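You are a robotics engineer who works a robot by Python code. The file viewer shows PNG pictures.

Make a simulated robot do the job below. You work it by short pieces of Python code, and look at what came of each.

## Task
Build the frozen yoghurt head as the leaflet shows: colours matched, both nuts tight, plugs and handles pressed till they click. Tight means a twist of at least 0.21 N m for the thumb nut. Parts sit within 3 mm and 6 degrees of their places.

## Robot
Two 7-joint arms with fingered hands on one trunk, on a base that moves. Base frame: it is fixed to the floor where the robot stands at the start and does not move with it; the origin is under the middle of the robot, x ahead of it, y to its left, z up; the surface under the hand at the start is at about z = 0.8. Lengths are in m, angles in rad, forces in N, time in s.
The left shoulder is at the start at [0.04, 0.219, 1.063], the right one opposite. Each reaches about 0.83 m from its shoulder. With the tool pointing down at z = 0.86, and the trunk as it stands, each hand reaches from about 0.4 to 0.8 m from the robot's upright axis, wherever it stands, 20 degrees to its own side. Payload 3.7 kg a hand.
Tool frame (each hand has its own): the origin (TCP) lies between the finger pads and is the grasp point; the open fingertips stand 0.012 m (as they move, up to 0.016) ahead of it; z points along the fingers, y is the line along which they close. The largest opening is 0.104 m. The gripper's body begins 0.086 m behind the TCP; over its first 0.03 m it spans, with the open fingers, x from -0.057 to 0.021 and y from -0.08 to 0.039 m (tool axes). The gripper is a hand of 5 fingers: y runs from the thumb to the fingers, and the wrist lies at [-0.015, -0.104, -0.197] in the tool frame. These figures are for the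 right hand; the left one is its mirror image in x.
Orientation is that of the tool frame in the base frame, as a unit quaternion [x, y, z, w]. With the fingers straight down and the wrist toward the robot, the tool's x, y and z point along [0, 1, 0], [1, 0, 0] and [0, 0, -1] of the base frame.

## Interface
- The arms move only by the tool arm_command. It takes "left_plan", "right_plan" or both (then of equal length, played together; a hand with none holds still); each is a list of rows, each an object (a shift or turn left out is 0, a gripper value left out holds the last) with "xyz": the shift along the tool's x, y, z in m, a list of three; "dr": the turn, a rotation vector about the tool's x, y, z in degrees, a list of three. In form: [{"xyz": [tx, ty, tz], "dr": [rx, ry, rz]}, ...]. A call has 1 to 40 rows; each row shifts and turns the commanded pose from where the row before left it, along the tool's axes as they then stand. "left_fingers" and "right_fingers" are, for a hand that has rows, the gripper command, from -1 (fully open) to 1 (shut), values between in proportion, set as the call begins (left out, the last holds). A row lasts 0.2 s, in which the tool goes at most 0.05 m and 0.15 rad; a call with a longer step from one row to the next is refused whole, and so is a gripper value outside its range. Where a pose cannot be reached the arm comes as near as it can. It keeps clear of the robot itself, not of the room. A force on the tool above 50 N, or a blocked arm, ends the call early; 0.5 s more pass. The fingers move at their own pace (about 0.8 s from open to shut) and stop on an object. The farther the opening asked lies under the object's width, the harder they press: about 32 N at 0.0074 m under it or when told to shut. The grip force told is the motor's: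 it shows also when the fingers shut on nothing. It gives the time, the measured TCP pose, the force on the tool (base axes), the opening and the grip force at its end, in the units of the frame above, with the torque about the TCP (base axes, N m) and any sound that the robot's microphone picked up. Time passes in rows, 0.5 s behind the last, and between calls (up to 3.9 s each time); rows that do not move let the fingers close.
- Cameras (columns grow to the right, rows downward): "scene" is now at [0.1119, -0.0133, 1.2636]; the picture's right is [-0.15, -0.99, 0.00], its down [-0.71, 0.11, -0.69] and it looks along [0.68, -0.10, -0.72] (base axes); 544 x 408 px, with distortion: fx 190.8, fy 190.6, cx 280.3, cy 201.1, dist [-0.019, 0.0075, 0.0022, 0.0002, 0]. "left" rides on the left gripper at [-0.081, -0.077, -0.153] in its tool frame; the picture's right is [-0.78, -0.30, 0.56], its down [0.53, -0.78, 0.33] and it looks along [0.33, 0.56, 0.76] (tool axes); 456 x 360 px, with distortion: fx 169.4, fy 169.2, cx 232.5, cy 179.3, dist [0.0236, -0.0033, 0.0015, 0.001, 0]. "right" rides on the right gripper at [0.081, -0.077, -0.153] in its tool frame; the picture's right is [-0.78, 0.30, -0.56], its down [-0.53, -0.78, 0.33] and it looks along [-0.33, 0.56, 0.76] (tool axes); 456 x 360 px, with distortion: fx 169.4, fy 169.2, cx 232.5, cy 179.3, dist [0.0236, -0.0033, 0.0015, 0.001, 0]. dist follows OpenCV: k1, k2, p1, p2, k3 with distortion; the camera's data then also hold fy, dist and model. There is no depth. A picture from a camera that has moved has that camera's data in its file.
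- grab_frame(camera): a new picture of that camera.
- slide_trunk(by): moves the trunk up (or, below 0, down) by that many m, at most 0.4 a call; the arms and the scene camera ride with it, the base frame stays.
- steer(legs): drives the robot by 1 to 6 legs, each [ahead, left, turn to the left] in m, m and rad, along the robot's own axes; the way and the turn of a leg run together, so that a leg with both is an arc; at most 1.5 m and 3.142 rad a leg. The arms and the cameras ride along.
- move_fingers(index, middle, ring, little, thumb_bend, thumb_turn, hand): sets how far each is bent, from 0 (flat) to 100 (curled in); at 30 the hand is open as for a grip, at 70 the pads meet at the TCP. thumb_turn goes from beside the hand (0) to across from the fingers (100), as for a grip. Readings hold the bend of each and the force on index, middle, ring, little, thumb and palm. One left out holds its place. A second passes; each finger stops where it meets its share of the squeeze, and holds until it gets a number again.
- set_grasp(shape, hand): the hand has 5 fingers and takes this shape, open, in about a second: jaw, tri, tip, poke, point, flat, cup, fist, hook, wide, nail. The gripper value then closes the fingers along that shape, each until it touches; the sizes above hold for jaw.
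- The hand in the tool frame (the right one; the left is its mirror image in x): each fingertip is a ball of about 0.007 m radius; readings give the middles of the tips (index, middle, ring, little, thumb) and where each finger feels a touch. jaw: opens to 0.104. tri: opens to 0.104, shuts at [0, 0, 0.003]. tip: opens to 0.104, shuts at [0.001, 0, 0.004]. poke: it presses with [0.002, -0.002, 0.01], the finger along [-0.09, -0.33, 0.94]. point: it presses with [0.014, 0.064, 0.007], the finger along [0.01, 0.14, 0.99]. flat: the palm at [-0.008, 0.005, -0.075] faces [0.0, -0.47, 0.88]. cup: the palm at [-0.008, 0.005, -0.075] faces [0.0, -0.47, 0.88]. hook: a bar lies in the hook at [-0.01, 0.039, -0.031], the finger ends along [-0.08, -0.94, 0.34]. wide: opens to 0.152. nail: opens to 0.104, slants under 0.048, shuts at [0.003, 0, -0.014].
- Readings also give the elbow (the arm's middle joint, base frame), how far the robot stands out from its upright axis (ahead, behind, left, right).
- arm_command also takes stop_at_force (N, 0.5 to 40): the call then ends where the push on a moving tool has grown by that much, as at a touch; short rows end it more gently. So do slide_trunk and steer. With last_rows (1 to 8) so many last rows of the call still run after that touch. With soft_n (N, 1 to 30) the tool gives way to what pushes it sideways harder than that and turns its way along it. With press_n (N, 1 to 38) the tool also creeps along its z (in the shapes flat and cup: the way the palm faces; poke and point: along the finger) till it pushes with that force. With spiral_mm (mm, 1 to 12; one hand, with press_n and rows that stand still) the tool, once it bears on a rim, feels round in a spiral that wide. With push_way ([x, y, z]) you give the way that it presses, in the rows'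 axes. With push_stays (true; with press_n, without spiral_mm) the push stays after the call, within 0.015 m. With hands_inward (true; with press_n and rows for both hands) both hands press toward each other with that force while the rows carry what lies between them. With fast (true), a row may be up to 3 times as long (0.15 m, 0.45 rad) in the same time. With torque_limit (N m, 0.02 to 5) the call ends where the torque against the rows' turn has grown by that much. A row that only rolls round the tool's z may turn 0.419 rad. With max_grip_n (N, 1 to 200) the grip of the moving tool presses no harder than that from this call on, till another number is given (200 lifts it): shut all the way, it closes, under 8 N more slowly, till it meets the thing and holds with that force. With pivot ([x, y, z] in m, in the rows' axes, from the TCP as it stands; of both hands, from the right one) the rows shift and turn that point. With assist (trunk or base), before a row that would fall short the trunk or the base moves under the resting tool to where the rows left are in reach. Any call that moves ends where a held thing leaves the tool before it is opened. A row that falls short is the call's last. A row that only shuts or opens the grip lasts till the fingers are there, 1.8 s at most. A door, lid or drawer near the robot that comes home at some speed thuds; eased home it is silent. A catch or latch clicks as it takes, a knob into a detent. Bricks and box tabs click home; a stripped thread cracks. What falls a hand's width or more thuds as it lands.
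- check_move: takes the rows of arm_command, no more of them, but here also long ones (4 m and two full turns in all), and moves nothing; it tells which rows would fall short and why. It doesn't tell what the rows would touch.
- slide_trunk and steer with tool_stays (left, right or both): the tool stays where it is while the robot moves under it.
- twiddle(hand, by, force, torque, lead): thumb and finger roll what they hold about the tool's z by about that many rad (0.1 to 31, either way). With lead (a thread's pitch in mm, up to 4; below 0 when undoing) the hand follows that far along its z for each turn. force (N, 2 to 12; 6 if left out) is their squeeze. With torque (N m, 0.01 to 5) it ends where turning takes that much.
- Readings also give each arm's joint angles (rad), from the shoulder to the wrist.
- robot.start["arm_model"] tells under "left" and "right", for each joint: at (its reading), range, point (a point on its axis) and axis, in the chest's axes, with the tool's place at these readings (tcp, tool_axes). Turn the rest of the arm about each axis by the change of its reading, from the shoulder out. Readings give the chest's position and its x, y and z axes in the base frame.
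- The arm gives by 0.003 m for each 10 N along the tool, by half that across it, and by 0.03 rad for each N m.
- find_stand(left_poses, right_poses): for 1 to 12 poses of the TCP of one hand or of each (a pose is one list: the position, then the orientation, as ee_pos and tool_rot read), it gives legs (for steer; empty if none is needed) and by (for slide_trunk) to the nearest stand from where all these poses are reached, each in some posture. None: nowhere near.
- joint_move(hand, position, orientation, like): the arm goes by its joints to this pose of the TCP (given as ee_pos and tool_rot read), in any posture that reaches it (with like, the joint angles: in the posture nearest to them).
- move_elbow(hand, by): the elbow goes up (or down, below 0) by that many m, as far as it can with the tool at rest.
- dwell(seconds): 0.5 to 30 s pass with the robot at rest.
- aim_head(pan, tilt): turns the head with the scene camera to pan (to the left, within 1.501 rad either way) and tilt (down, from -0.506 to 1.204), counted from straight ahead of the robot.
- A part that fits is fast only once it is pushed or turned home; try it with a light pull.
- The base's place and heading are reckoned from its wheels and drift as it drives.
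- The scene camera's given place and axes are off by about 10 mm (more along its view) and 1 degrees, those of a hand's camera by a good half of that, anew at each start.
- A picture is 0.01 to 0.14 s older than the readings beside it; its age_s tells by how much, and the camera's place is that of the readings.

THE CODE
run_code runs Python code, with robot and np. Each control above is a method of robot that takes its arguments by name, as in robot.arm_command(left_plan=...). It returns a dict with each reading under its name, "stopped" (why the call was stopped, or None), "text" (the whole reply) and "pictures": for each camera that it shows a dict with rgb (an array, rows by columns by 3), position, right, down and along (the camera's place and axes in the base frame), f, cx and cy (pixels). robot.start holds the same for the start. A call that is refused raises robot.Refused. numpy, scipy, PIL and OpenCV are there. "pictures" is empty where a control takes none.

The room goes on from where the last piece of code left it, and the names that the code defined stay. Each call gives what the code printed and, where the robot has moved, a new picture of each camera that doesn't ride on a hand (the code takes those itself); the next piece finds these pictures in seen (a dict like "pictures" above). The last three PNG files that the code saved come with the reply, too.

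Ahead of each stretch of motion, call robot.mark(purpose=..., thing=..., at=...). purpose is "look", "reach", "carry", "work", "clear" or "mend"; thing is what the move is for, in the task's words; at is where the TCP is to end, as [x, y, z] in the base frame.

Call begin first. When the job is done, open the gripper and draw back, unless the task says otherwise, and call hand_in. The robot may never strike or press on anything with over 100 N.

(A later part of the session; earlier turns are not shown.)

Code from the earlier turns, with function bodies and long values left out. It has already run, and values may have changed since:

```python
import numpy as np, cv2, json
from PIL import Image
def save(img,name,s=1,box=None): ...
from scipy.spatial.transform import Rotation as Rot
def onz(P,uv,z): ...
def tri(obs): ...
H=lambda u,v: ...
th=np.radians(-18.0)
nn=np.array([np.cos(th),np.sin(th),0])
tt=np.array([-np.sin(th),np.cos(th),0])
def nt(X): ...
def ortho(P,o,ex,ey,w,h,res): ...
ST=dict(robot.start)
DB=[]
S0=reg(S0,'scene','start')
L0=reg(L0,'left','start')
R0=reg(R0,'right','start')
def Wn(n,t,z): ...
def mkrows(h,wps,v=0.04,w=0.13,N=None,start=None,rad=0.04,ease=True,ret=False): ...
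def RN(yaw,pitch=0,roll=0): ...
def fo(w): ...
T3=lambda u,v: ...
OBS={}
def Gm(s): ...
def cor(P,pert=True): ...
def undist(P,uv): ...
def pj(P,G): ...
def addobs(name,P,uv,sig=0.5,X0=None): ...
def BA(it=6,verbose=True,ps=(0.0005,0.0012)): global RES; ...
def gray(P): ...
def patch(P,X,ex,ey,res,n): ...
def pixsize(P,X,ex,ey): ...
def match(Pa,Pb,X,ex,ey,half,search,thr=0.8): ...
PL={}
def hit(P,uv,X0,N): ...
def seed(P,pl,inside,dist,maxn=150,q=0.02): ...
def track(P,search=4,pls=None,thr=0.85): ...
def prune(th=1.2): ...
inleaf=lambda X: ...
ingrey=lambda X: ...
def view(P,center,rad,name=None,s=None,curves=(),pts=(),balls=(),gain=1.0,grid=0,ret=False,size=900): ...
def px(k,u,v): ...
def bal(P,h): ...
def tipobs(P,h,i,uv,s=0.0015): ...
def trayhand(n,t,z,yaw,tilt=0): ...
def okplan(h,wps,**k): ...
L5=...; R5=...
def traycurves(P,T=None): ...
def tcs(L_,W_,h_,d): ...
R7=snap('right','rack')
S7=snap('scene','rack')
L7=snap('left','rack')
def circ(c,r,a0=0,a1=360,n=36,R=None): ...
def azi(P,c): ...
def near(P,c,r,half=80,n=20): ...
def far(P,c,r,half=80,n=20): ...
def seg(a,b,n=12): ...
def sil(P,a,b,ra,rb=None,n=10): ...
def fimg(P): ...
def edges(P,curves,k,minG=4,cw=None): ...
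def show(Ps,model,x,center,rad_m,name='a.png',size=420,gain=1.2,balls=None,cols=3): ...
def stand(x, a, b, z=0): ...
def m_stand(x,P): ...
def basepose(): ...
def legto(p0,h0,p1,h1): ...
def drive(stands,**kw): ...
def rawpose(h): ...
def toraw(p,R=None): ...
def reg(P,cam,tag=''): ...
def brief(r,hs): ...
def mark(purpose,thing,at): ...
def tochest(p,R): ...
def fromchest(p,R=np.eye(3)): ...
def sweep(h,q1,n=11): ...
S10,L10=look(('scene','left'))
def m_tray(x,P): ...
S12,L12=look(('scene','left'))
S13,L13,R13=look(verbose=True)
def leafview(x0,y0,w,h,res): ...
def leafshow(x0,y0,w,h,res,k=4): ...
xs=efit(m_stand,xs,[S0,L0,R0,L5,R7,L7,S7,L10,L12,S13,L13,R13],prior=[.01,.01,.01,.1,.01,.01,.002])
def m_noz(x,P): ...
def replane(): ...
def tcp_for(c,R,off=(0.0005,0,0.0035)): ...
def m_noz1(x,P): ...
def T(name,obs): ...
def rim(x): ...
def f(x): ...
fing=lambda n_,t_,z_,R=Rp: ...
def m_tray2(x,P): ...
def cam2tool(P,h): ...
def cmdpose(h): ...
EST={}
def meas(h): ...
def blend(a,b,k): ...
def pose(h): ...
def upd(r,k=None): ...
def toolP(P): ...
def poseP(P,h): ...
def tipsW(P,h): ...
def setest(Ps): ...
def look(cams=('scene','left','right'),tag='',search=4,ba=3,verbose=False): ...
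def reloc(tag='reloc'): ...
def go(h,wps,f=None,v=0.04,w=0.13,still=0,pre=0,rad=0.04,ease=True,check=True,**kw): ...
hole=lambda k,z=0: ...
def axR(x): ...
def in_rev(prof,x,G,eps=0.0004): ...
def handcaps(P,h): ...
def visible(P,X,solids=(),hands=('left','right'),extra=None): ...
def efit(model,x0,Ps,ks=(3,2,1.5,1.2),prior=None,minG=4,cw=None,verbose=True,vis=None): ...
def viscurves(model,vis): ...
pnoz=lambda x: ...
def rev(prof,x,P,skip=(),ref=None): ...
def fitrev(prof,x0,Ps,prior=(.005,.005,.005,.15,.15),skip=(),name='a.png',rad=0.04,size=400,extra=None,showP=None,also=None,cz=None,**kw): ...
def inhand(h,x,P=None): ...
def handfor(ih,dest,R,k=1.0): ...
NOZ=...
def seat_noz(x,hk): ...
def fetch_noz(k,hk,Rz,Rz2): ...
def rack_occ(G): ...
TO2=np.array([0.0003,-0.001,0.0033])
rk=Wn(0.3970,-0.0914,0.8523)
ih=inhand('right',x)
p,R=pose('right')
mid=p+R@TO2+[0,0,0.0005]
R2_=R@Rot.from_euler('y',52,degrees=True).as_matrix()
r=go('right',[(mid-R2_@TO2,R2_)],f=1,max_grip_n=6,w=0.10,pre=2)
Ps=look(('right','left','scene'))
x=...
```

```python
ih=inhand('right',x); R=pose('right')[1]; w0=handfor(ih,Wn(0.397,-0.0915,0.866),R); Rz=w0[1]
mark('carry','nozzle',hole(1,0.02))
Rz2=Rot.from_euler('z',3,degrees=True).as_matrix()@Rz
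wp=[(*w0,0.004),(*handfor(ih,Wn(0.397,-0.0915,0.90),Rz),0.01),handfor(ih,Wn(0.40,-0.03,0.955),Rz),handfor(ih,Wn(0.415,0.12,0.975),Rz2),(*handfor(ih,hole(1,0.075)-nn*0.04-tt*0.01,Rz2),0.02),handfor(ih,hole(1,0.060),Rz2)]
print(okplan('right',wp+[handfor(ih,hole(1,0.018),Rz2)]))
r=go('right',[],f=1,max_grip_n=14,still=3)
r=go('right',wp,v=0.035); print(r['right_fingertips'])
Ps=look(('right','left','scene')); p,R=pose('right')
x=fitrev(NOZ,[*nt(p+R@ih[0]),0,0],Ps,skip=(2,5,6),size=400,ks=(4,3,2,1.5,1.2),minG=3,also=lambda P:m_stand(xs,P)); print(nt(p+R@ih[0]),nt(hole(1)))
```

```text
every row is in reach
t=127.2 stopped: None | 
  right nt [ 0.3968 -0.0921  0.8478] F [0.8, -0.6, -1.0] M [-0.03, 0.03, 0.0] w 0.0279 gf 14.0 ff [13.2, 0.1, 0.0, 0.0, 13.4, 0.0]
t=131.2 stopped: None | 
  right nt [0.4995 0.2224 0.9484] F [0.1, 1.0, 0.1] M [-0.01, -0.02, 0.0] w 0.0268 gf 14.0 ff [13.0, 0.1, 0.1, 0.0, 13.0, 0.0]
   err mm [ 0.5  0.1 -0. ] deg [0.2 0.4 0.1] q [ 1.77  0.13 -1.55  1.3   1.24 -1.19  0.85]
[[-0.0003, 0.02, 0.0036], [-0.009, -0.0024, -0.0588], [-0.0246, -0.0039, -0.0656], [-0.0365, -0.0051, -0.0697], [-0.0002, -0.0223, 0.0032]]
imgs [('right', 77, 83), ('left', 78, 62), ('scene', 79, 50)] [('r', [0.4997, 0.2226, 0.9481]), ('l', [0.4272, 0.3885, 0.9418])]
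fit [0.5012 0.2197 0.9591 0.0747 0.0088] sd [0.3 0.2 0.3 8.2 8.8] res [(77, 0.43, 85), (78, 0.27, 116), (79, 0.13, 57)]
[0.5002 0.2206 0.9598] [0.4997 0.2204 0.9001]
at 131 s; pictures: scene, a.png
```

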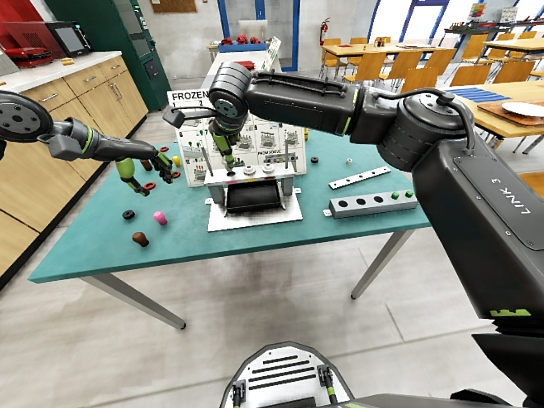

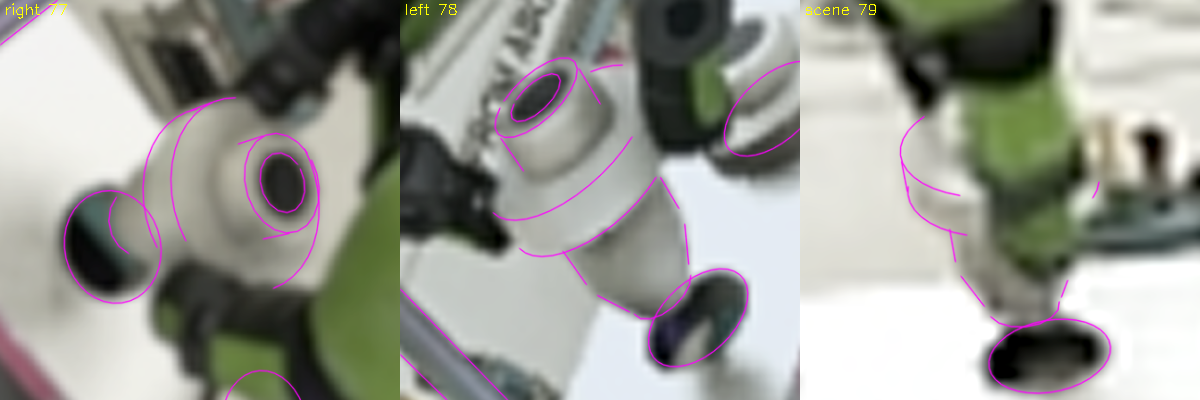

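```python
ih=inhand('right',x); R=pose('right')[1]
r=go('right',[(*handfor(ih,hole(1,0.050)-tt*0.001,R,0.6),0.003),handfor(ih,hole(1,0.021)-tt*0.0005,R,0.6)],v=0.008,w=0.04,stop_at_force=4)
p,R=pose('right'); zt=(p+R@ih[0])[2]; print('top',zt)
assert zt<0.929
mark('clear','nozzle',Wn(0.38,0.02,1.0))
r=go('right',[],f=fo(0.047),still=2)
r=go('right',[(p+[0,0,0.04]-tt*0.004,R,0.015),(Wn(0.42,0.17,0.975),R),(Wn(0.38,0.0,1.0),RN(30,-10,-5))])
Ps=look(('right','left','scene'))
NZ=[]
for k in(1,0,-1): NZ.append(fitrev(NOZ,[*nt(hole(k,0.019)),0,0],Ps,skip=(2,5,6,7),extra=lambda G:G[...,2]<0.9,name=None,minG=3,prior=[.003,.003,.003,.03,.03]))
show(Ps,None,None,hole(0,0.0),0.12,'a.png',size=460)
```

```text
t=133.7 stopped: stopped in row 7 (right hand): the force on the tool changed by as much as was asked; the commanded pose now lies on the row's line, as far along as the tool got | 
  right nt [0.4973 0.2234 0.9131] F [-0.1, 0.2, 1.2] M [0.03, 0.01, 0.02] w 0.0263 gf 13.6 ff [13.2, 0.1, 0.0, 0.0, 14.3, 0.0]
   err mm [-1.   1.1  3.2] deg [-0.1  0.2 -0.1] q [ 1.74  0.11 -1.61  1.31  1.19 -1.18  0.89]
top 0.9242408905436426
t=135.2 stopped: None | 
  right nt [0.4973 0.2233 0.9129] F [-0.4, 0.6, -0.4] M [-0.03, 0.01, 0.0] w 0.0473 gf 0.0 ff [0.0, 0.1, 0.1, 0.1, 0.0, 0.0]
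t=137.6 stopped: None | 
  right nt [0.3817 0.0001 0.9991] F [-0.6, 0.2, -0.8] M [-0.01, -0.03, 0.0] w 0.0468 gf 0.1 ff [0.1, 0.0, 0.0, 0.0, 0.0, 0.0]
   err mm [ 3.5  0.3 -1.7] deg [ 0.3 -0.2 -0. ] q [ 1.91  0.76 -1.45  1.86  1.58 -1.48  0.58]
imgs [('right', 80, 110), ('left', 81, 102), ('scene', 82, 121)] [('r', [0.383, -0.0001, 0.9984]), ('l', [0.4272, 0.3882, 0.9417])]
fit [ 0.4998  0.2208  0.9186 -0.0119  0.0073] sd [ 0.2  0.2  0.2 12.  14.5] res [(80, 0.27, 117), (81, 0.22, 110), (82, 0.25, 117)]
fit [ 0.5003  0.1673  0.9183 -0.0096  0.015 ] sd [ 0.2  0.2  0.2 12.6 15.1] res [(80, 0.25, 116), (81, 0.27, 106), (82, 0.24, 114)]
fit [ 0.5014  0.1124  0.9185 -0.0044  0.0133] sd [ 0.2  0.2  0.2 12.6 14.5] res [(80, 0.24, 112), (81, 0.29, 107), (82, 0.18, 116)]
at 138 s; pictures: scene, a.png
```

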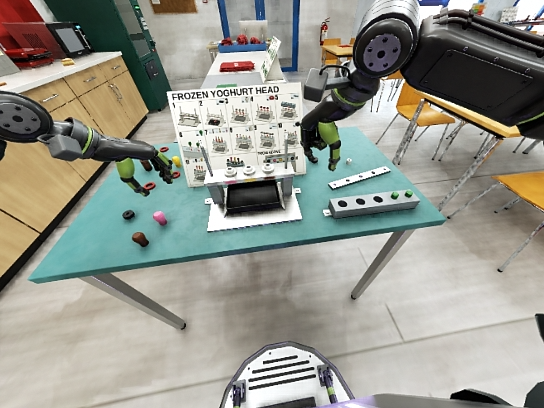

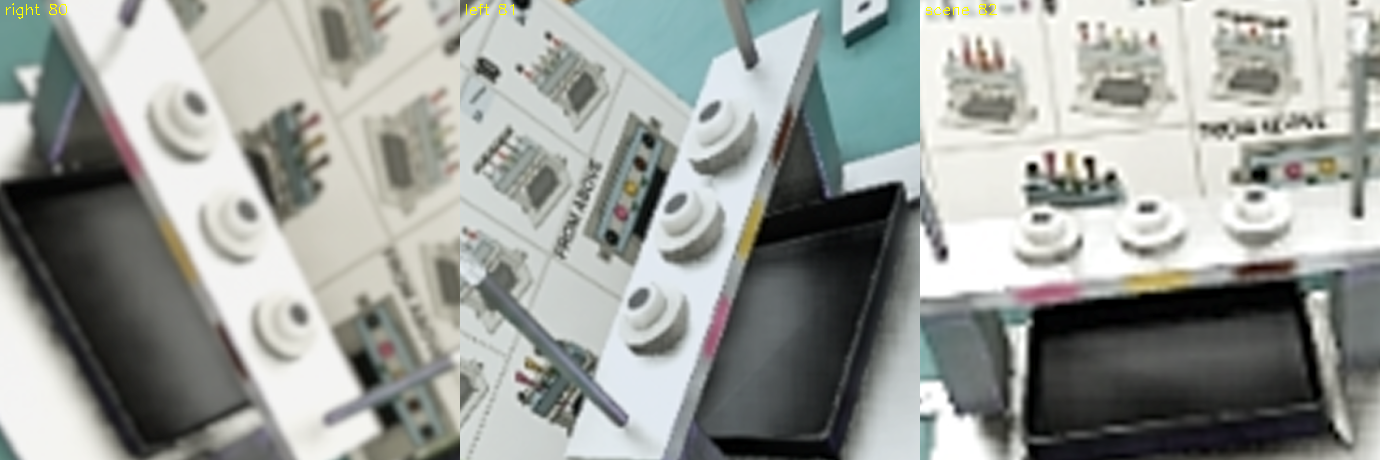

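```python
S82=DB[82]; ZT=0.8015
pring=lambda x:[(x[6],0),(x[5],0),(x[5],-x[7]),(0,-x[7])]
def m_ring(x,P):
    c=Wn(*x[:3]); return [circ(c,x[4],n=24),far(P,c,x[3],95,20),near(P,c-[0,0,x[5]],x[3],75,16)]
RG=[]
for nm,Ps in [('ring1',[S0,R0,S82,S13,DB[21]]),('ring2',[S0,L0,S82,L5,L7,DB[22]]),('ring3',[S0,L0,L5,L7,DB[22],S82])]:
    c=nt(onz(cor(Ps[0]),OBS[(nm,Ps[0]['id'])][2],ZT+0.005))
    RG.append(efit(m_ring,[c[0],c[1],ZT+0.007,0.017,0.0105,0.007],Ps,prior=[.02,.02,.002,.003,.003,.002],ks=(2,1.5,1.2,1)))
    show(Ps[:4],m_ring,RG[-1],Wn(*RG[-1][:3]),0.04,{'ring1':'a.png','ring2':'b.png','ring3':'c.png'}[nm],size=260,cols=4)
```

```text
fit [0.6032 0.5308 0.8095 0.0168 0.0104 0.0087] sd [0.5 0.6 0.6 0.3 0.2 0.6] res [(0, 0.26, 60), (2, 0.14, 55), (82, 0.18, 60), (32, 0.17, 60), (21, 0.16, 60)]
fit [0.6566 0.4576 0.8091 0.0169 0.0111 0.0095] sd [1.  0.7 1.  0.4 0.3 0.7] res [(0, 0.23, 60), (1, 0.13, 60), (82, 0.13, 60), (15, 0.17, 60), (20, 0.26, 60), (22, 0.41, 58)]
fit [0.8556 0.5547 0.809  0.016  0.0153 0.0069] sd [1.7 1.  1.1 0.4 0.4 0.6] res [(0, 0.09, 60), (1, 0.12, 60), (15, 0.14, 60), (20, 0.12, 60), (22, 0.11, 60), (82, 0.09, 60)]
at 138 s; pictures: a.png, b.png, c.png
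```

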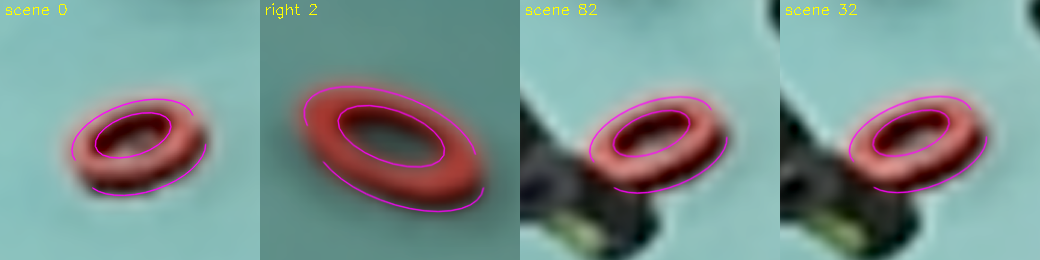

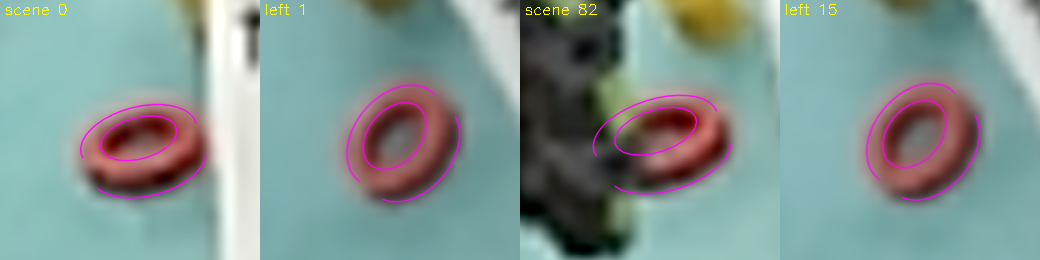

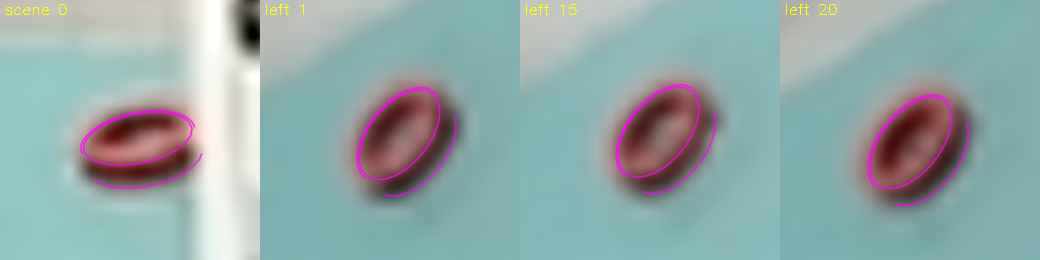

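```python
Rr1=RN(-10,0,18); c1=Wn(RG[0][0],RG[0][1],ZT)
print(okplan('left',[(c1+[0,0,0.05],Rr1),(c1+[0,0,-0.005],Rr1),(c1+[0,0,0.12],Rr1),(Wn(0.42,0.33,0.96),Rr1),(Wn(0.42,0.22,0.96),Rr1),(hole(1,0.05),Rr1),(hole(1,0.0),Rr1)]))
mark('reach','seal',c1)
r=upd(robot.set_grasp(shape='nail',hand='left')); print(r['left_fingertips'],r['left_bend'])
r=go('left',[(Wn(0.53,0.49,0.92),RN(-22,0,12)),(c1+[0,0,0.035],Rr1)],f=fo(0.044))
print(r['left_fingertips'],r['left_bend'])
L,S=look(('left','scene'))
x=efit(m_ring,RG[0],[L,S,R0],prior=[.02,.02,.002,.003,.003,.002],ks=(3,2,1.5,1.2))
show([L,S],m_ring,x,c1+[0,0,0.025],0.06,'a.png',size=650,balls='left',gain=1.5)
```

```text
every row is in reach
[[-0.0009, 0.0577, 0.0031], [0.0093, -0.0031, -0.044], [0.025, -0.0074, -0.0531], [0.0358, -0.0086, -0.056], [0.0003, -0.0593, 0.0022]] [31.0, 91.0, 93.0, 93.0, 33.0, 97.0]
t=141.4 stopped: None | 
  left nt [0.6035 0.5306 0.8372] F [-0.3, -1.1, -0.1] M [-0.02, -0.03, -0.02] w 0.043 gf 0.0 ff [0.0, 0.0, 0.0, 0.0, 0.0, 0.1]
   err mm [ 0.7 -0.4  1.4] deg [ 0.1 -0.1 -0.1] q [ 1.5   0.73 -1.48  1.01  1.13 -0.96  0.09]
[[-0.0009, 0.0293, -0.014], [0.0092, -0.0035, -0.0481], [0.0251, -0.0067, -0.0545], [0.0356, -0.0075, -0.0617], [-0.0013, -0.0297, -0.0156]] [62.0, 93.0, 95.0, 96.0, 41.0, 100.0]
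imgs [('left', 83, 1), ('scene', 84, 120)] [('l', [0.6034, 0.5303, 0.838])]
fit [0.6029 0.5309 0.8092 0.0175 0.011  0.0081] sd [0.4 0.5 0.7 0.2 0.2 0.5] res [(83, 0.09, 60), (84, 0.12, 60), (2, 0.28, 56)]
at 141 s; pictures: scene, a.png
```

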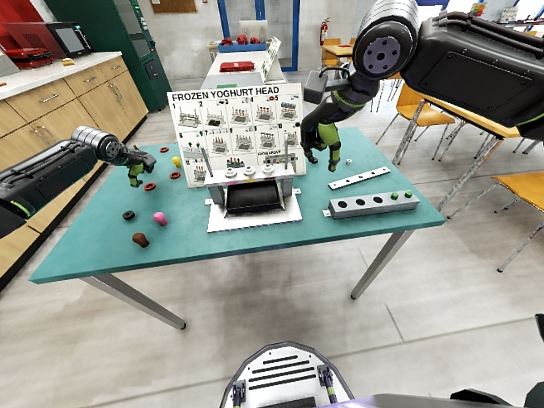

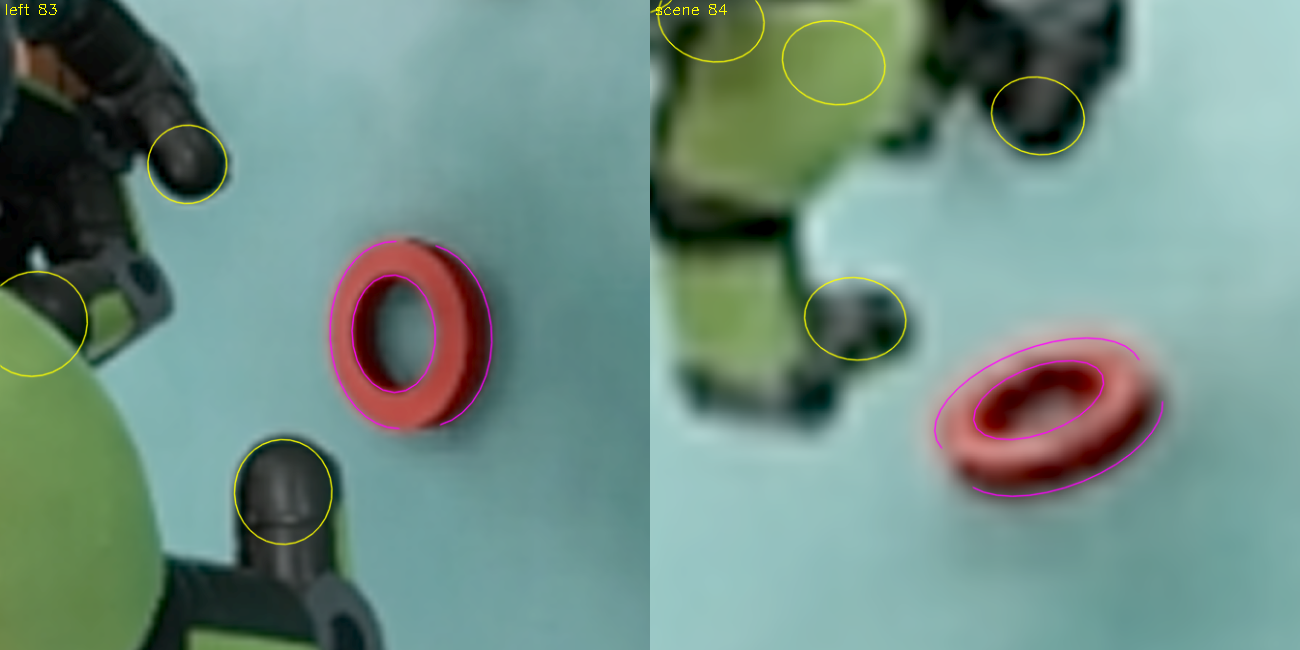

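```python
RING=[(0.011,-0.008),(0.011,0),(0.0175,0),(0.0175,-0.008),(0.011,-0.008)]
xr=efit(m_ring,x,[L],prior=[.02,.02,.0003,.001,.001,.0005],ks=(2,1.5,1.2))
NO=np.array([-0.001,0,-0.0146]); c1=Wn(xr[0],xr[1],ZT); g=lambda z:tcp_for(c1+[0,0,z],Rr1,NO)
r=go('left',[(g(0.02),Rr1,0.005),(g(0.003),Rr1)],v=0.008,stop_at_force=2.5)
L,S=look(('left','scene')); print(r['left_fingertips'],nt(tipsW(L,'left')[[0,4]]), [l for l in r['text'].split('\n') if 'touch' in l])
show([L,S],m_ring,xr,c1+[0,0,0.01],0.05,'a.png',size=600,balls='left',gain=1.5)
```

```text
fit [0.6029 0.5309 0.8092 0.0176 0.0111 0.008 ] sd [0.2 0.3 0.3 0.2 0.2 0.4] res [(83, 0.06, 60)]
t=144.1 stopped: stopped in row 8 (left hand): the force on the tool changed by as much as was asked; the commanded pose now lies on the row's line, as far along as the tool got | 
  left nt [0.6048 0.5354 0.7951] F [0.4, -0.3, 1.4] M [0.03, 0.01, 0.01] w 0.0431 gf 0.1 ff [0.8, 0.0, 0.0, 0.0, 0.0, 0.0]
   err mm [ 0.9 -0.9  4.2] deg [ 0.1 -0.1 -0.1] q [ 1.42  0.72 -1.48  0.96  1.11 -0.88  0.09]
imgs [('left', 85, 0), ('scene', 86, 122)] [('l', [0.6044, 0.5356, 0.7961])]
[[-0.0009, 0.0293, -0.014], [0.0092, -0.0035, -0.0481], [0.0251, -0.0067, -0.0545], [0.0356, -0.0075, -0.0617], [-0.0013, -0.0297, -0.0156]] [[0.6319 0.5254 0.8101]
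 [0.5736 0.5349 0.8115]] ['left_touch: [[-0.0049, 0.0266, -0.0058], -, -, -, -]']
at 144 s; pictures: scene, a.png
```

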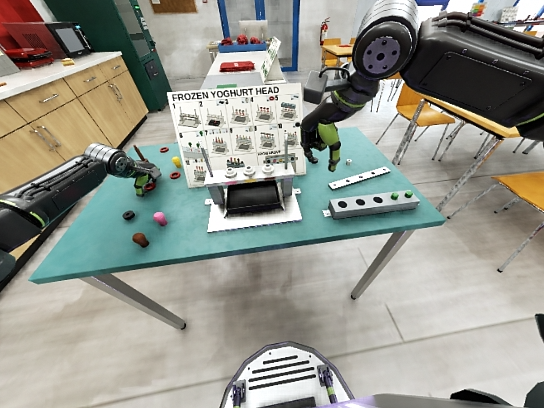

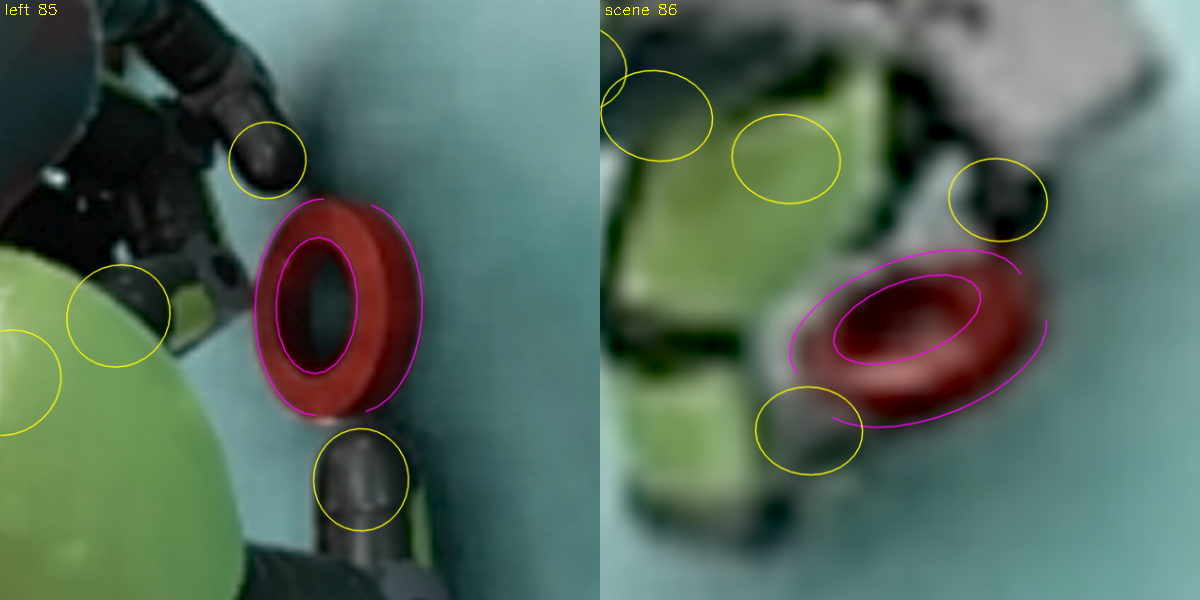

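```python
def down(h): return [float(a) for a in pose(h)[1].T@np.array([0,0,-1.])]
def touch(r,h): return [l for l in r['text'].split('\n') if l.startswith(h+'_touch')]
r=go('left',[],f=1,still=5,max_grip_n=5,press_n=3,push_way=down('left')); print(r['left_fingertips'],touch(r,'left'))
p,R=pose('left')
mark('carry','seal',hole(1,0.005))
r=go('left',[(p+[0,0,0.035],Rr1)],v=0.008); print(r['left_fingertips'],touch(r,'left'))
L,S=look(('left','scene')); p,R=pose('left')
x=fitrev(RING,[*nt(p+R@NO+[0,0,-0.002]),0,0],[L,S],size=500,ks=(4,3,2,1.5,1.2),gain=1.5) if False else fitrev(RING,[*nt(p+R@NO+[0,0,-0.002]),0,0],[L,S],size=500,ks=(4,3,2,1.5,1.2))
print(inhand('left',x))
```

```text
t=146.5 stopped: None | 
  left nt [0.6035 0.5354 0.7945] F [-1.2, 1.0, 3.4] M [-0.02, -0.01, 0.02] w 0.0309 gf 5.3 ff [7.7, 0.0, 0.0, 0.0, 6.9, 0.0]
[[-0.0013, 0.0228, -0.0143], [0.0088, -0.0035, -0.0563], [0.0252, -0.0061, -0.0641], [0.0371, -0.0077, -0.0691], [-0.001, -0.0243, -0.0151]] ['left_touch: [[-0.0012, 0.0174, -0.0119], -, -, -, [-0.0006, -0.0181, -0.0109]]']
t=148.0 stopped: None | 
  left nt [0.6038 0.5356 0.829 ] F [0.4, 0.0, 0.4] M [0.01, -0.02, 0.0] w 0.0303 gf 3.4 ff [3.7, 0.1, 0.0, 0.1, 3.8, 0.0]
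   err mm [ 0.4  0.6 -1. ] deg [ 0.1  0.1 -0.1] q [ 1.47  0.73 -1.45  0.98  1.12 -0.94  0.07]
[[-0.0026, 0.0225, -0.0127], [0.0091, -0.0038, -0.055], [0.0242, -0.006, -0.0619], [0.0365, -0.0067, -0.0683], [-0.0017, -0.024, -0.0146]] ['left_touch: [[-0.0023, 0.0168, -0.0141], -, -, -, [-0.0004, -0.0187, -0.0114]]']
imgs [('left', 87, 0), ('scene', 88, 116)] [('l', [0.6036, 0.5363, 0.8286])]
fit [ 0.6016  0.5312  0.8416  0.0306 -0.011 ] sd [ 0.6  0.6  0.6 13.7 13.4] res [(87, 0.22, 120), (88, 0.4, 105)]
(array([-0.0011, -0.0011, -0.014 ]), array([ 0.2795, -0.0069, -0.9601]))
at 148 s; pictures: scene, a.png
```

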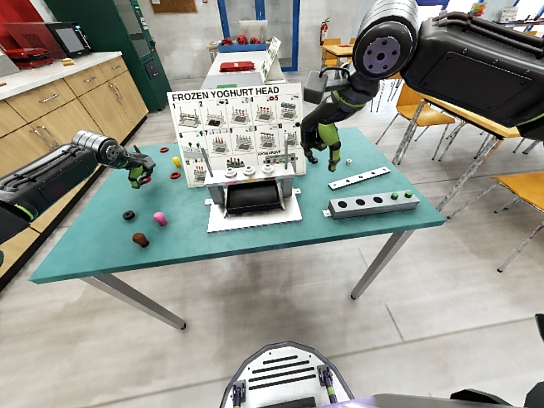

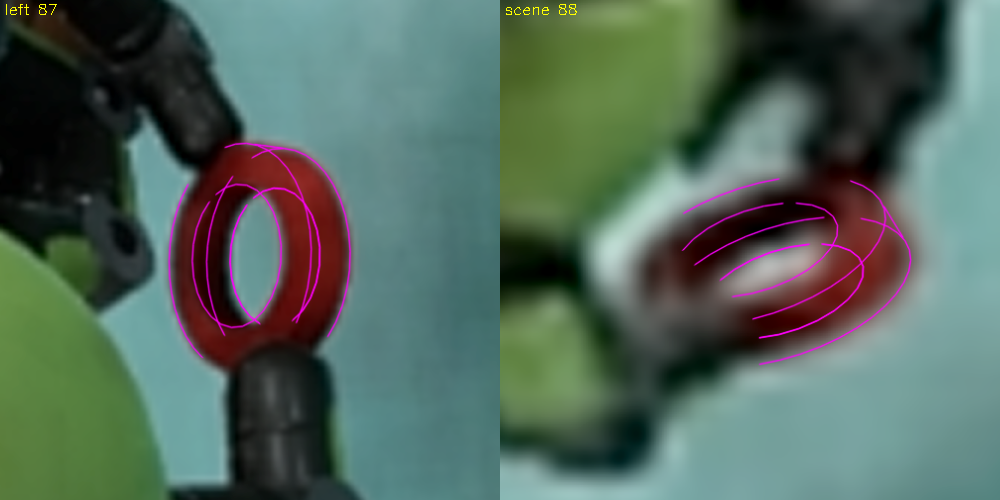

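```python
def m_ringT(x,P):
    c=Wn(*x[:3]); R=axR(x); a=azi(P,c)-np.degrees(th); b=c-R[:,2]*0.008
    return [circ(c,0.0111,0,345,24,R),circ(c,0.0175,a+95,a+265,20,R),circ(b,0.0175,a-75,a+75,18,R),circ(b,0.0111,a+135,a+225,8,R)]
def fitring(x0,Ps,prior=(.004,.004,.004,.1,.1),name='a.png',also=None,solids=(),size=420,**kw):
    vis=lambda x,P,X:visible(P,X,solids); x=efit(m_ringT,x0,Ps,prior=prior,vis=vis,**kw); m=viscurves(m_ringT,vis)
    if name: show(Ps,(lambda x,P:m(x,P)+also(P)) if also else m,x,Wn(*x[:3])-[0,0,0.008],0.04,name,size=size)
    return x
x=fitring(x,[L,S],name=None); ih=inhand('left',x); print(ih)
NZ=[np.array([*z[:2],0.9185,0,0]) for z in NZ]; nzc=lambda i,z=0:Wn(*NZ[i][:3])+[0,0,z]
R=pose('left')[1]; hf=lambda d:handfor(ih,d,R)
r=go('left',[hf(Wn(0.56,0.50,0.92)),hf(Wn(0.42,0.36,0.955)),hf(Wn(0.415,0.22,0.955)),(*hf(nzc(0,0.03)-nn*0.03),0.015),hf(nzc(0,0.018))],v=0.04)
Ps=look(('left','right','scene')); p,R=pose('left')
x=fitring([*nt(p+R@ih[0]),0,0],Ps,also=lambda P:[circ(nzc(0),0.0054),circ(nzc(0,-0.0097),0.018)],solids=[(NOZ,NZ[0])]); print(nt(p+R@ih[0]),NZ[0])
```

```text
fit [ 0.6021  0.5318  0.841   0.0353 -0.0024] sd [ 0.7  0.7  0.8 17.1 17.7] res [(87, 0.13, 60), (88, 0.19, 45)]
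(array([-0.0007, -0.0008, -0.0132]), array([ 0.2765,  0.0024, -0.961 ]))
t=151.9 stopped: None | 
  left nt [0.5021 0.2251 0.9242] F [0.8, -0.4, 0.8] M [0.02, -0.01, -0.02] w 0.0307 gf 3.1 ff [3.6, 0.1, 0.0, 0.2, 3.4, 0.1]
   err mm [1.5 0.6 0.4] deg [-0.3  0.1  0.3] q [ 1.66  0.39 -1.47  1.55  0.97 -1.52  0.86]
imgs [('left', 89, 81), ('right', 90, 85), ('scene', 91, 54)] [('l', [0.5023, 0.2249, 0.9248]), ('r', [0.3834, -0.0013, 0.9978])]
fit [ 0.5012  0.2207  0.9366  0.0181 -0.0562] sd [ 0.6  0.6  0.7 17.2 18.8] res [(89, 0.17, 58), (90, 0.39, 41), (91, 0.28, 15)]
[0.5008 0.2209 0.9373] [0.4998 0.2208 0.9185 0.     0.    ]
at 152 s; pictures: scene, a.png
```

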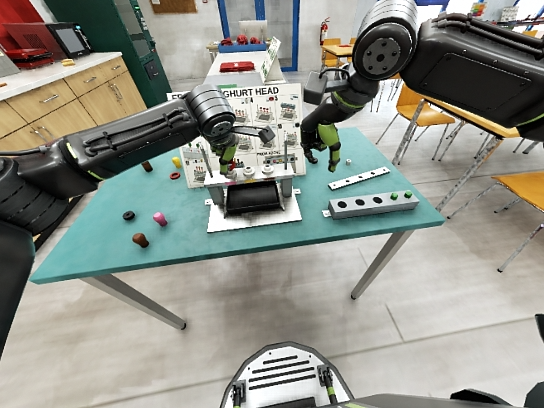

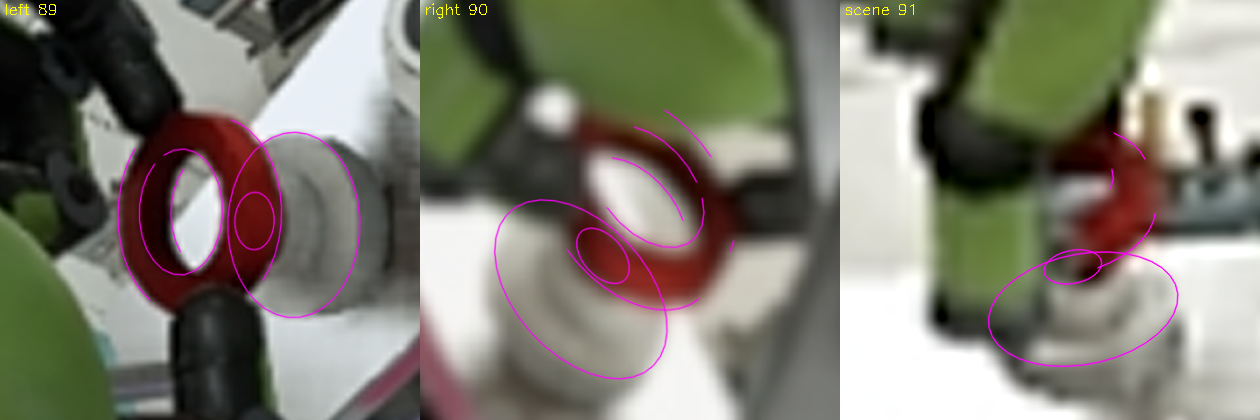

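```python
def seat_ring(x,i,h='left'):
    ih=inhand(h,x); R=pose(h)[1]
    r=go(h,[(*handfor(ih,nzc(i,0.012),R,0.5),0.002),handfor(ih,nzc(i,-0.004),R,0.5)],v=0.005,w=0.04,stop_at_force=2.5)
    p,R=pose(h); zt=nt(p+R@ih[0]); print('ring top',zt,touch(r,h)); return zt
zt=seat_ring(x,0)
assert zt[2]<0.921
mark('clear','seal',Wn(0.42,0.23,0.95))
r=go('left',[],f=fo(0.044),still=2)
def go2(wl,wr,fl=None,fr=None,v=0.04,w=0.13,**kw):
    n=max(len(mkrows('left',wl,v,w)),len(mkrows('right',wr,v,w))); a=dict(left_plan=mkrows('left',wl,v,w,N=n),right_plan=mkrows('right',wr,v,w,N=n))
    t=robot.check_move(**a)['text'].split('\n')[0]
    if not t.startswith('every'): raise Exception('not moved: '+t)
    if fl is not None: a['left_fingers']=float(fl)
    if fr is not None: a['right_fingers']=float(fr)
    r=robot.arm_command(**a,**kw)
    if r['stopped'] is None: EST['left']=(np.array(wl[-1][0]),wl[-1][1]); EST['right']=(np.array(wr[-1][0]),wr[-1][1])
    upd(r,{'left':.5,'right':.5}); brief(r,['left','right']); print('  q',np.round(r['left_joint angles'],2),np.round(r['right_joint angles'],2)); return r
p,R=pose('left'); c2=Wn(RG[1][0],RG[1][1],ZT)
mark('reach','seal',c2)
r=go2([(p+[0,0,0.03],R,0.015),(Wn(0.415,0.225,0.95),R),(Wn(0.42,0.37,0.95),RN(-10,0,10)),(Wn(0.60,0.485,0.89),RN(-15,0,0))],[(Wn(0.40,-0.11,0.97),RN(48,-5,-5))])
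Ps=look(('right','scene'))
x=fitring([*NZ[0][:2],0.9168,0,0],Ps,solids=[(NOZ,NZ[0])])
```

```text
t=153.3 stopped: None | 
  left nt [0.5006 0.2251 0.9035] F [-0.6, 0.1, 1.2] M [-0.01, 0.02, -0.01] w 0.031 gf 3.2 ff [4.0, 0.0, 0.0, 0.1, 4.1, 0.1]
   err mm [0.  0.5 1.8] deg [ 0.3 -0.3 -0. ] q [ 1.65  0.39 -1.5   1.54  0.99 -1.5   0.87]
ring top [0.4998 0.221  0.9154] ['left_touch: [[-0.0017, 0.0182, -0.0126], -, -, -, [-0.0014, -0.0178, -0.0117]]']
t=154.7 stopped: None | 
  left nt [0.5006 0.2252 0.9027] F [-0.3, 1.4, 0.3] M [0.03, 0.0, -0.02] w 0.0443 gf 0.1 ff [0.0, 0.0, 0.1, 0.0, 0.0, 0.0]
t=158.3 stopped: None | 
  left nt [0.5992 0.4851 0.8897] F [0.3, -0.5, 0.2] M [0.0, -0.01, 0.02] w 0.0442 gf 0.2 ff [0.0, 0.0, 0.1, 0.0, 0.0, 0.0]
  right nt [ 0.4007 -0.1088  0.9697] F [-0.7, 0.0, 1.1] M [0.0, 0.01, 0.01] w 0.0468 gf 0.1 ff [0.1, 0.0, 0.1, 0.0, 0.0, 0.0]
  q [ 1.52  0.69 -1.27  0.86  1.46 -1.11 -0.15] [ 1.78  1.08 -1.4   1.81  1.71 -1.32 -0.09]
imgs [('right', 92, 118), ('scene', 93, 114)] [('r', [0.4013, -0.1084, 0.97])]
fit [ 0.4994  0.2208  0.9172 -0.0553  0.0141] sd [ 0.6  0.6  0.5 19.7 23.6] res [(92, 0.26, 58), (93, 0.21, 62)]
at 158 s; pictures: scene, a.png
```

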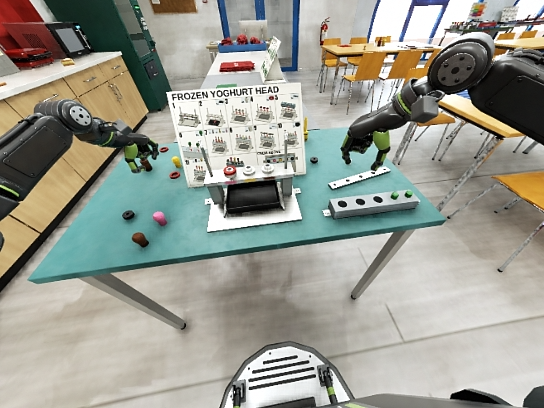

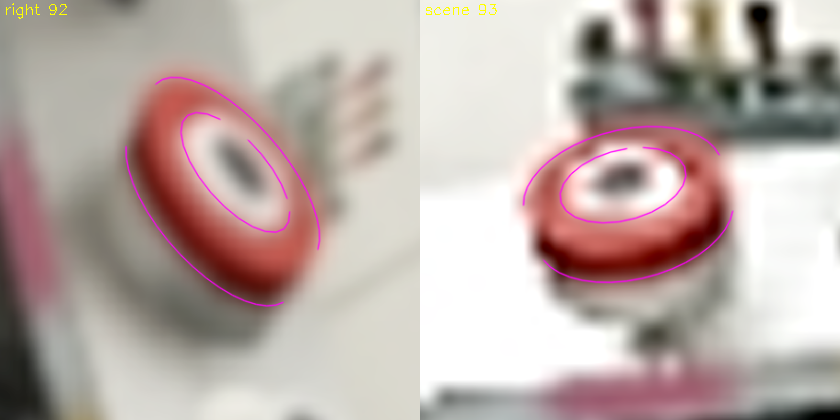

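```python
mark('reach','seal',c2)
r=drive([(0.095,0.31,-22)],tool_stays='both')
S,L,R_=reloc()
print(ST['left_joint angles'],ST['right_joint angles'],ST['stands out'])
save(L['rgb'],'a.png',2)
```

```text
legs [[ 0.143  0.206 -0.395]]
t=164.0 stopped: None | 
  left nt [0.5989 0.4855 0.8897] F [-0.1, 0.1, 0.7] M [-0.02, 0.02, 0.02] w 0.0442 gf 0.0 ff [0.1, 0.0, 0.0, 0.0, 0.0, 0.1]
  right nt [ 0.4055 -0.107   0.9694] F [-0.1, 0.0, 0.8] M [-0.01, -0.01, 0.01] w 0.0468 gf 0.1 ff [0.0, 0.0, 0.1, 0.0, 0.1, 0.1]
base nt [0.1015 0.307  0.    ] -21.398476689027635
BA pts 231 obs 8056 median px 0.10 >1.5px 4
  scene [-3.4 -1.2 13.4] [ 0.3  -1.21  0.45] sd [0.6 0.7 0.5] [0.05 0.05 0.04]
  left [-1.  -2.6 16.2] [-0.57  0.54 -0.12] sd [0.4 0.3 0.4] [0.04 0.03 0.04]
  right [ -0.7  -4.  -13.1] [0.13 0.07 0.68] sd [0.4 0.3 0.4] [0.04 0.03 0.03]
  stop 1 [ 0.0005 -0.001   0.0004] sd [0.0002 0.0004 0.0006]
  stop 2 [-0.003  -0.0022 -0.005 ] sd [0.0004 0.0008 0.0012]
imgs [94, 95, 96] [124, 20, 117] [21, 4, 8] drift [-0.0035 -0.0012 -0.0054] base nt [0.1002 0.3042 0.    ] -21.708294121514676
[1.386, 1.546, -1.234, 2.293, 1.164, -1.269, 0.92] [1.712, 1.18, -1.326, 1.798, 1.946, -1.412, -0.576] [0.501, 0.405, 0.602, 0.574]
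at 164 s; pictures: scene, a.png
```

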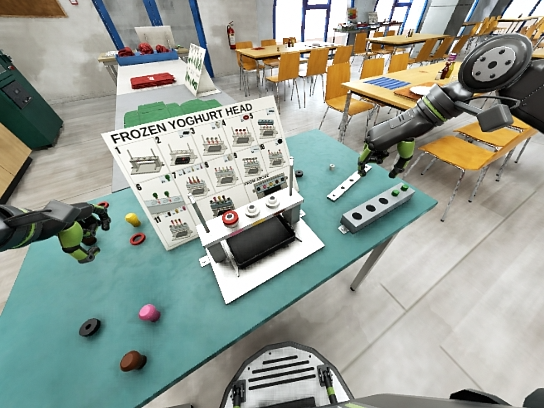

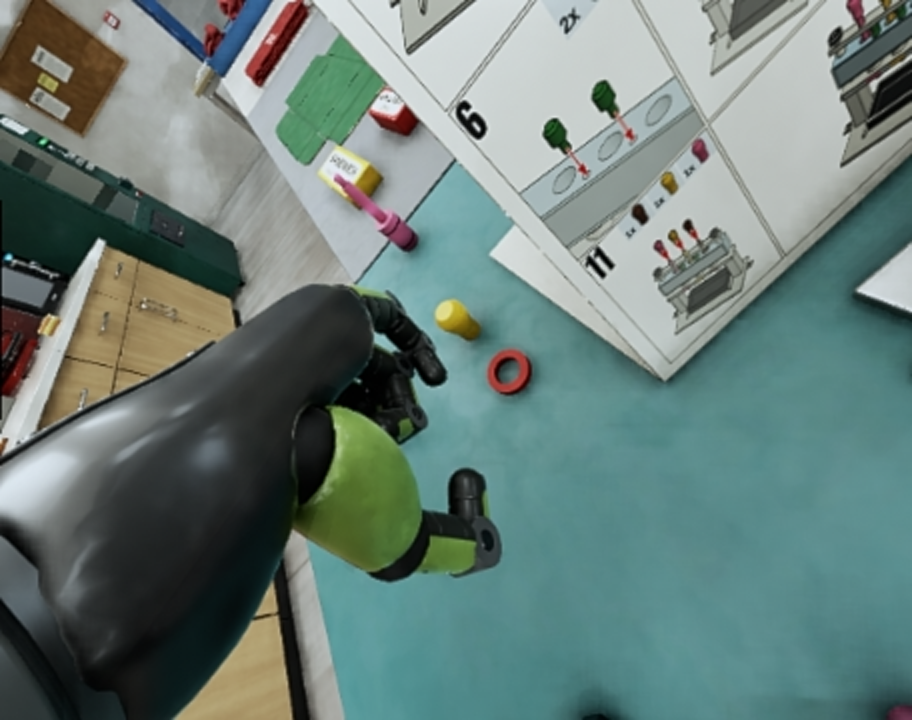

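```python
xs=efit(m_stand,xs,[S0,L0,R0,L5,R7,L7,S7,L10,L12,S13,L13,R13],prior=[.01,.01,.01,.1,.01,.01,.002])
def refitNZ():
    global NZ
    NZ=[np.array([*fitrev(NOZ,[*nt(hole(k,0.0185)),0,0],DB[80:83],skip=(2,5,6,7),extra=lambda G:G[...,2]<0.9,name=None,minG=3,prior=[.003,.003,.003,.01,.01],verbose=False)[:3],0,0]) for k in(1,0,-1)]; print(np.array(NZ)[:,:3])
refitNZ()
RG[1]=efit(m_ring,[RG[1][0],RG[1][1],0.8093,0.0175,0.011,0.008],[L,S,L0],prior=[.02,.02,.002,.001,.001,.001],ks=(3,2,1.5,1.2))
phan=lambda x:[(0,0),(x[5],0),(x[6],-x[7]),(x[8],-x[9]),(0,-x[9])]
c=tri([(cor(L),H(450,314)),(cor(S),(130.5,216.5))])[0]; print(nt(c))
xh=fitrev(phan,[*nt(c),0,0,0.009,0.0135,0.008,0.009,0.042],[L,S,DB[22]],prior=[.01,.01,.01,.001,.001,.003,.003,.003,.003,.004],skip=(2,),size=380)
c=nt(onz(cor(L13),H(523,518),xh[2]))
xp=fitrev(phan,[*c,*xh[3:]],[L13,S,R5,S82],prior=[.01,.01,.01,.001,.001,.003,.003,.003,.003,.004],skip=(2,),size=380,name='b.png')
print('pink piston base',nt(onz(cor(L),H(408,240),ZT)))
```

```text
fit [0.5007 0.1663 0.8998 0.0229 0.0542 0.0122 0.0038] sd [0.1 0.1 0.1 0.9 0.  0.1 0.1] res [(0, 0.26, 148), (1, 0.23, 144), (2, 0.31, 142), (15, 0.24, 144), (18, 0.31, 130), (20, 0.23, 141), (19, 0.19, 148), (27, 0.29, 135), (31, 0.22, 126), (32, 0.17, 148), (33, 0.17, 135), (34, 0.32, 58)]
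[[0.4996 0.2205 0.9186]
 [0.5    0.1671 0.9184]
 [0.5012 0.1122 0.9186]]
fit [0.6556 0.4569 0.8089 0.0176 0.011  0.0079] sd [0.5 0.2 0.7 0.2 0.2 0.6] res [(95, 0.07, 60), (94, 0.07, 59), (1, 0.17, 60)]
[0.7167 0.4573 0.8357]
fit [ 0.7176  0.4586  0.8381  0.     -0.      0.0132  0.0126  0.0074  0.0088  0.0387] sd [0.8 0.2 0.9 1.  1.  0.3 0.4 2.9 0.3 0.9] res [(95, 0.17, 86), (94, 0.15, 89), (22, 0.17, 88)]
fit [0.4263 0.433  0.8359 0.0001 0.     0.0138 0.0122 0.0079 0.0091 0.0354] sd [0.2 0.2 0.4 1.  1.  0.1 0.5 2.9 0.3 0.8] res [(33, 0.19, 58), (94, 0.25, 93), (13, 0.29, 95), (82, 0.18, 95)]
pink piston base [0.892  0.4429 0.8015]
at 164 s; pictures: a.png, b.png
```

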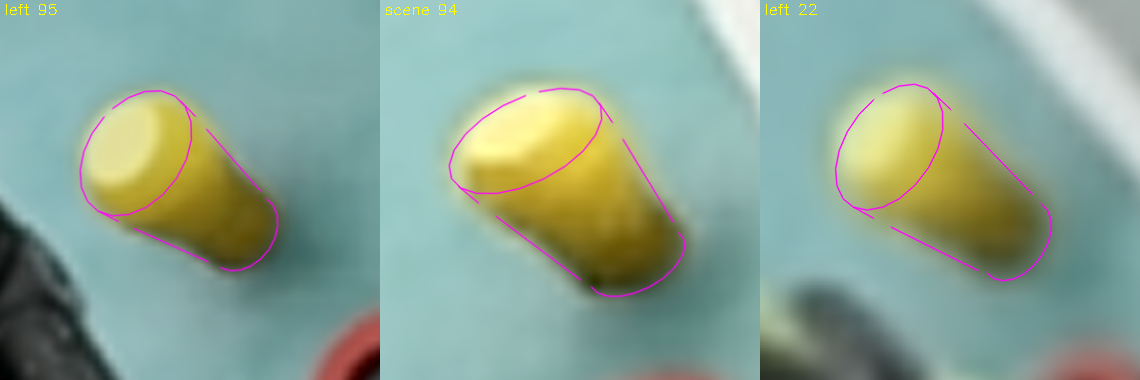

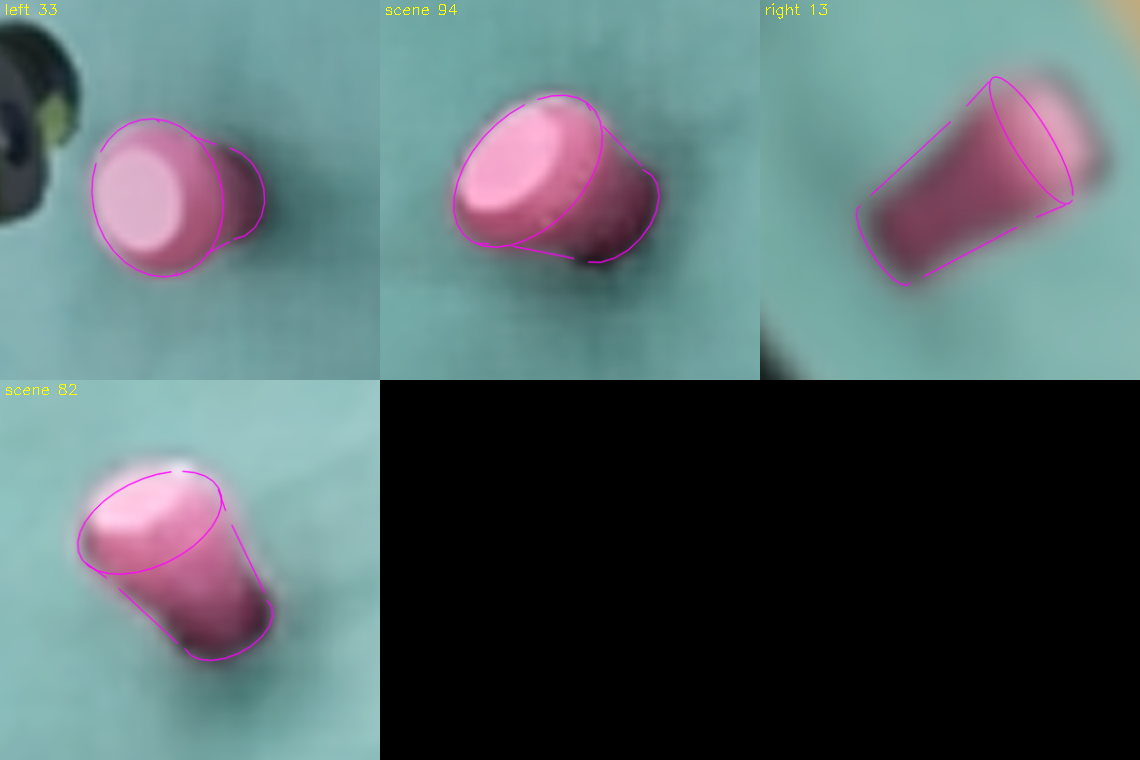

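```python
def toolgrid(P,h,x=0.0):
    p,R=poseP(P,h); cs=[]
    for y in np.arange(-0.08,0.081,0.02): cs.append(seg(p+R@[x,y,0.0],p+R@[x,y,-0.10],6))
    for z in np.arange(-0.10,0.001,0.02): cs.append(seg(p+R@[x,-0.08,z],p+R@[x,0.08,z],6))
    return cs
def toolortho(P,h,x=0.0,res=0.0004):
    p,R=poseP(P,h); im=ortho(cor(P),p+R@[x,-0.10,-0.13],R[:,1],R[:,2],0.20,0.16,res); im=(255*(im/255.)**(1/1.6)).astype(np.uint8)
    for y in range(-8,9,2): u=int((y/100+0.10)/res); cv2.line(im,(u,0),(u,im.shape[0]),(255,255,0) if y==0 else (255,120,120),1); cv2.putText(im,str(y),(u+2,12),0,0.4,(255,0,0),1)
    for z in range(-12,3,2): u=int((z/100+0.13)/res); cv2.line(im,(0,u),(im.shape[1],u),(255,255,0) if z==0 else (255,120,120),1); cv2.putText(im,str(z),(2,u-2),0,0.4,(255,0,0),1)
    d=R.T@(cor(P)['position']-p); cv2.putText(im,'%d %s'%(P['id'],np.round(d,2)),(150,im.shape[0]-6),0,0.45,(0,0,255),1); return im
ims=[toolortho(DB[90],'left'),toolortho(DB[94],'left'),toolortho(DB[95],'left'),toolortho(DB[96],'left'),toolortho(DB[51],'right'),toolortho(DB[78],'right')]
Image.fromarray(np.vstack([np.hstack(ims[:3]),np.hstack(ims[3:])])).save('a.png')
cL=cor(L); o,ex,ey=PL['leaf']; N=np.cross(ex,ey); print([nt(hit(cL,H(*uv),o,N)) for uv in[(665,378),(440,140),(320,8)]], nt(onz(cL,H(490,256),ZT+0.003)))
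```

```text
[array([0.5744, 0.389 , 0.8066]), array([0.6626, 0.3932, 0.9593]), array([0.6907, 0.394 , 1.0078])] [0.7615 0.3971 0.8045]
at 164 s; pictures: a.png
```

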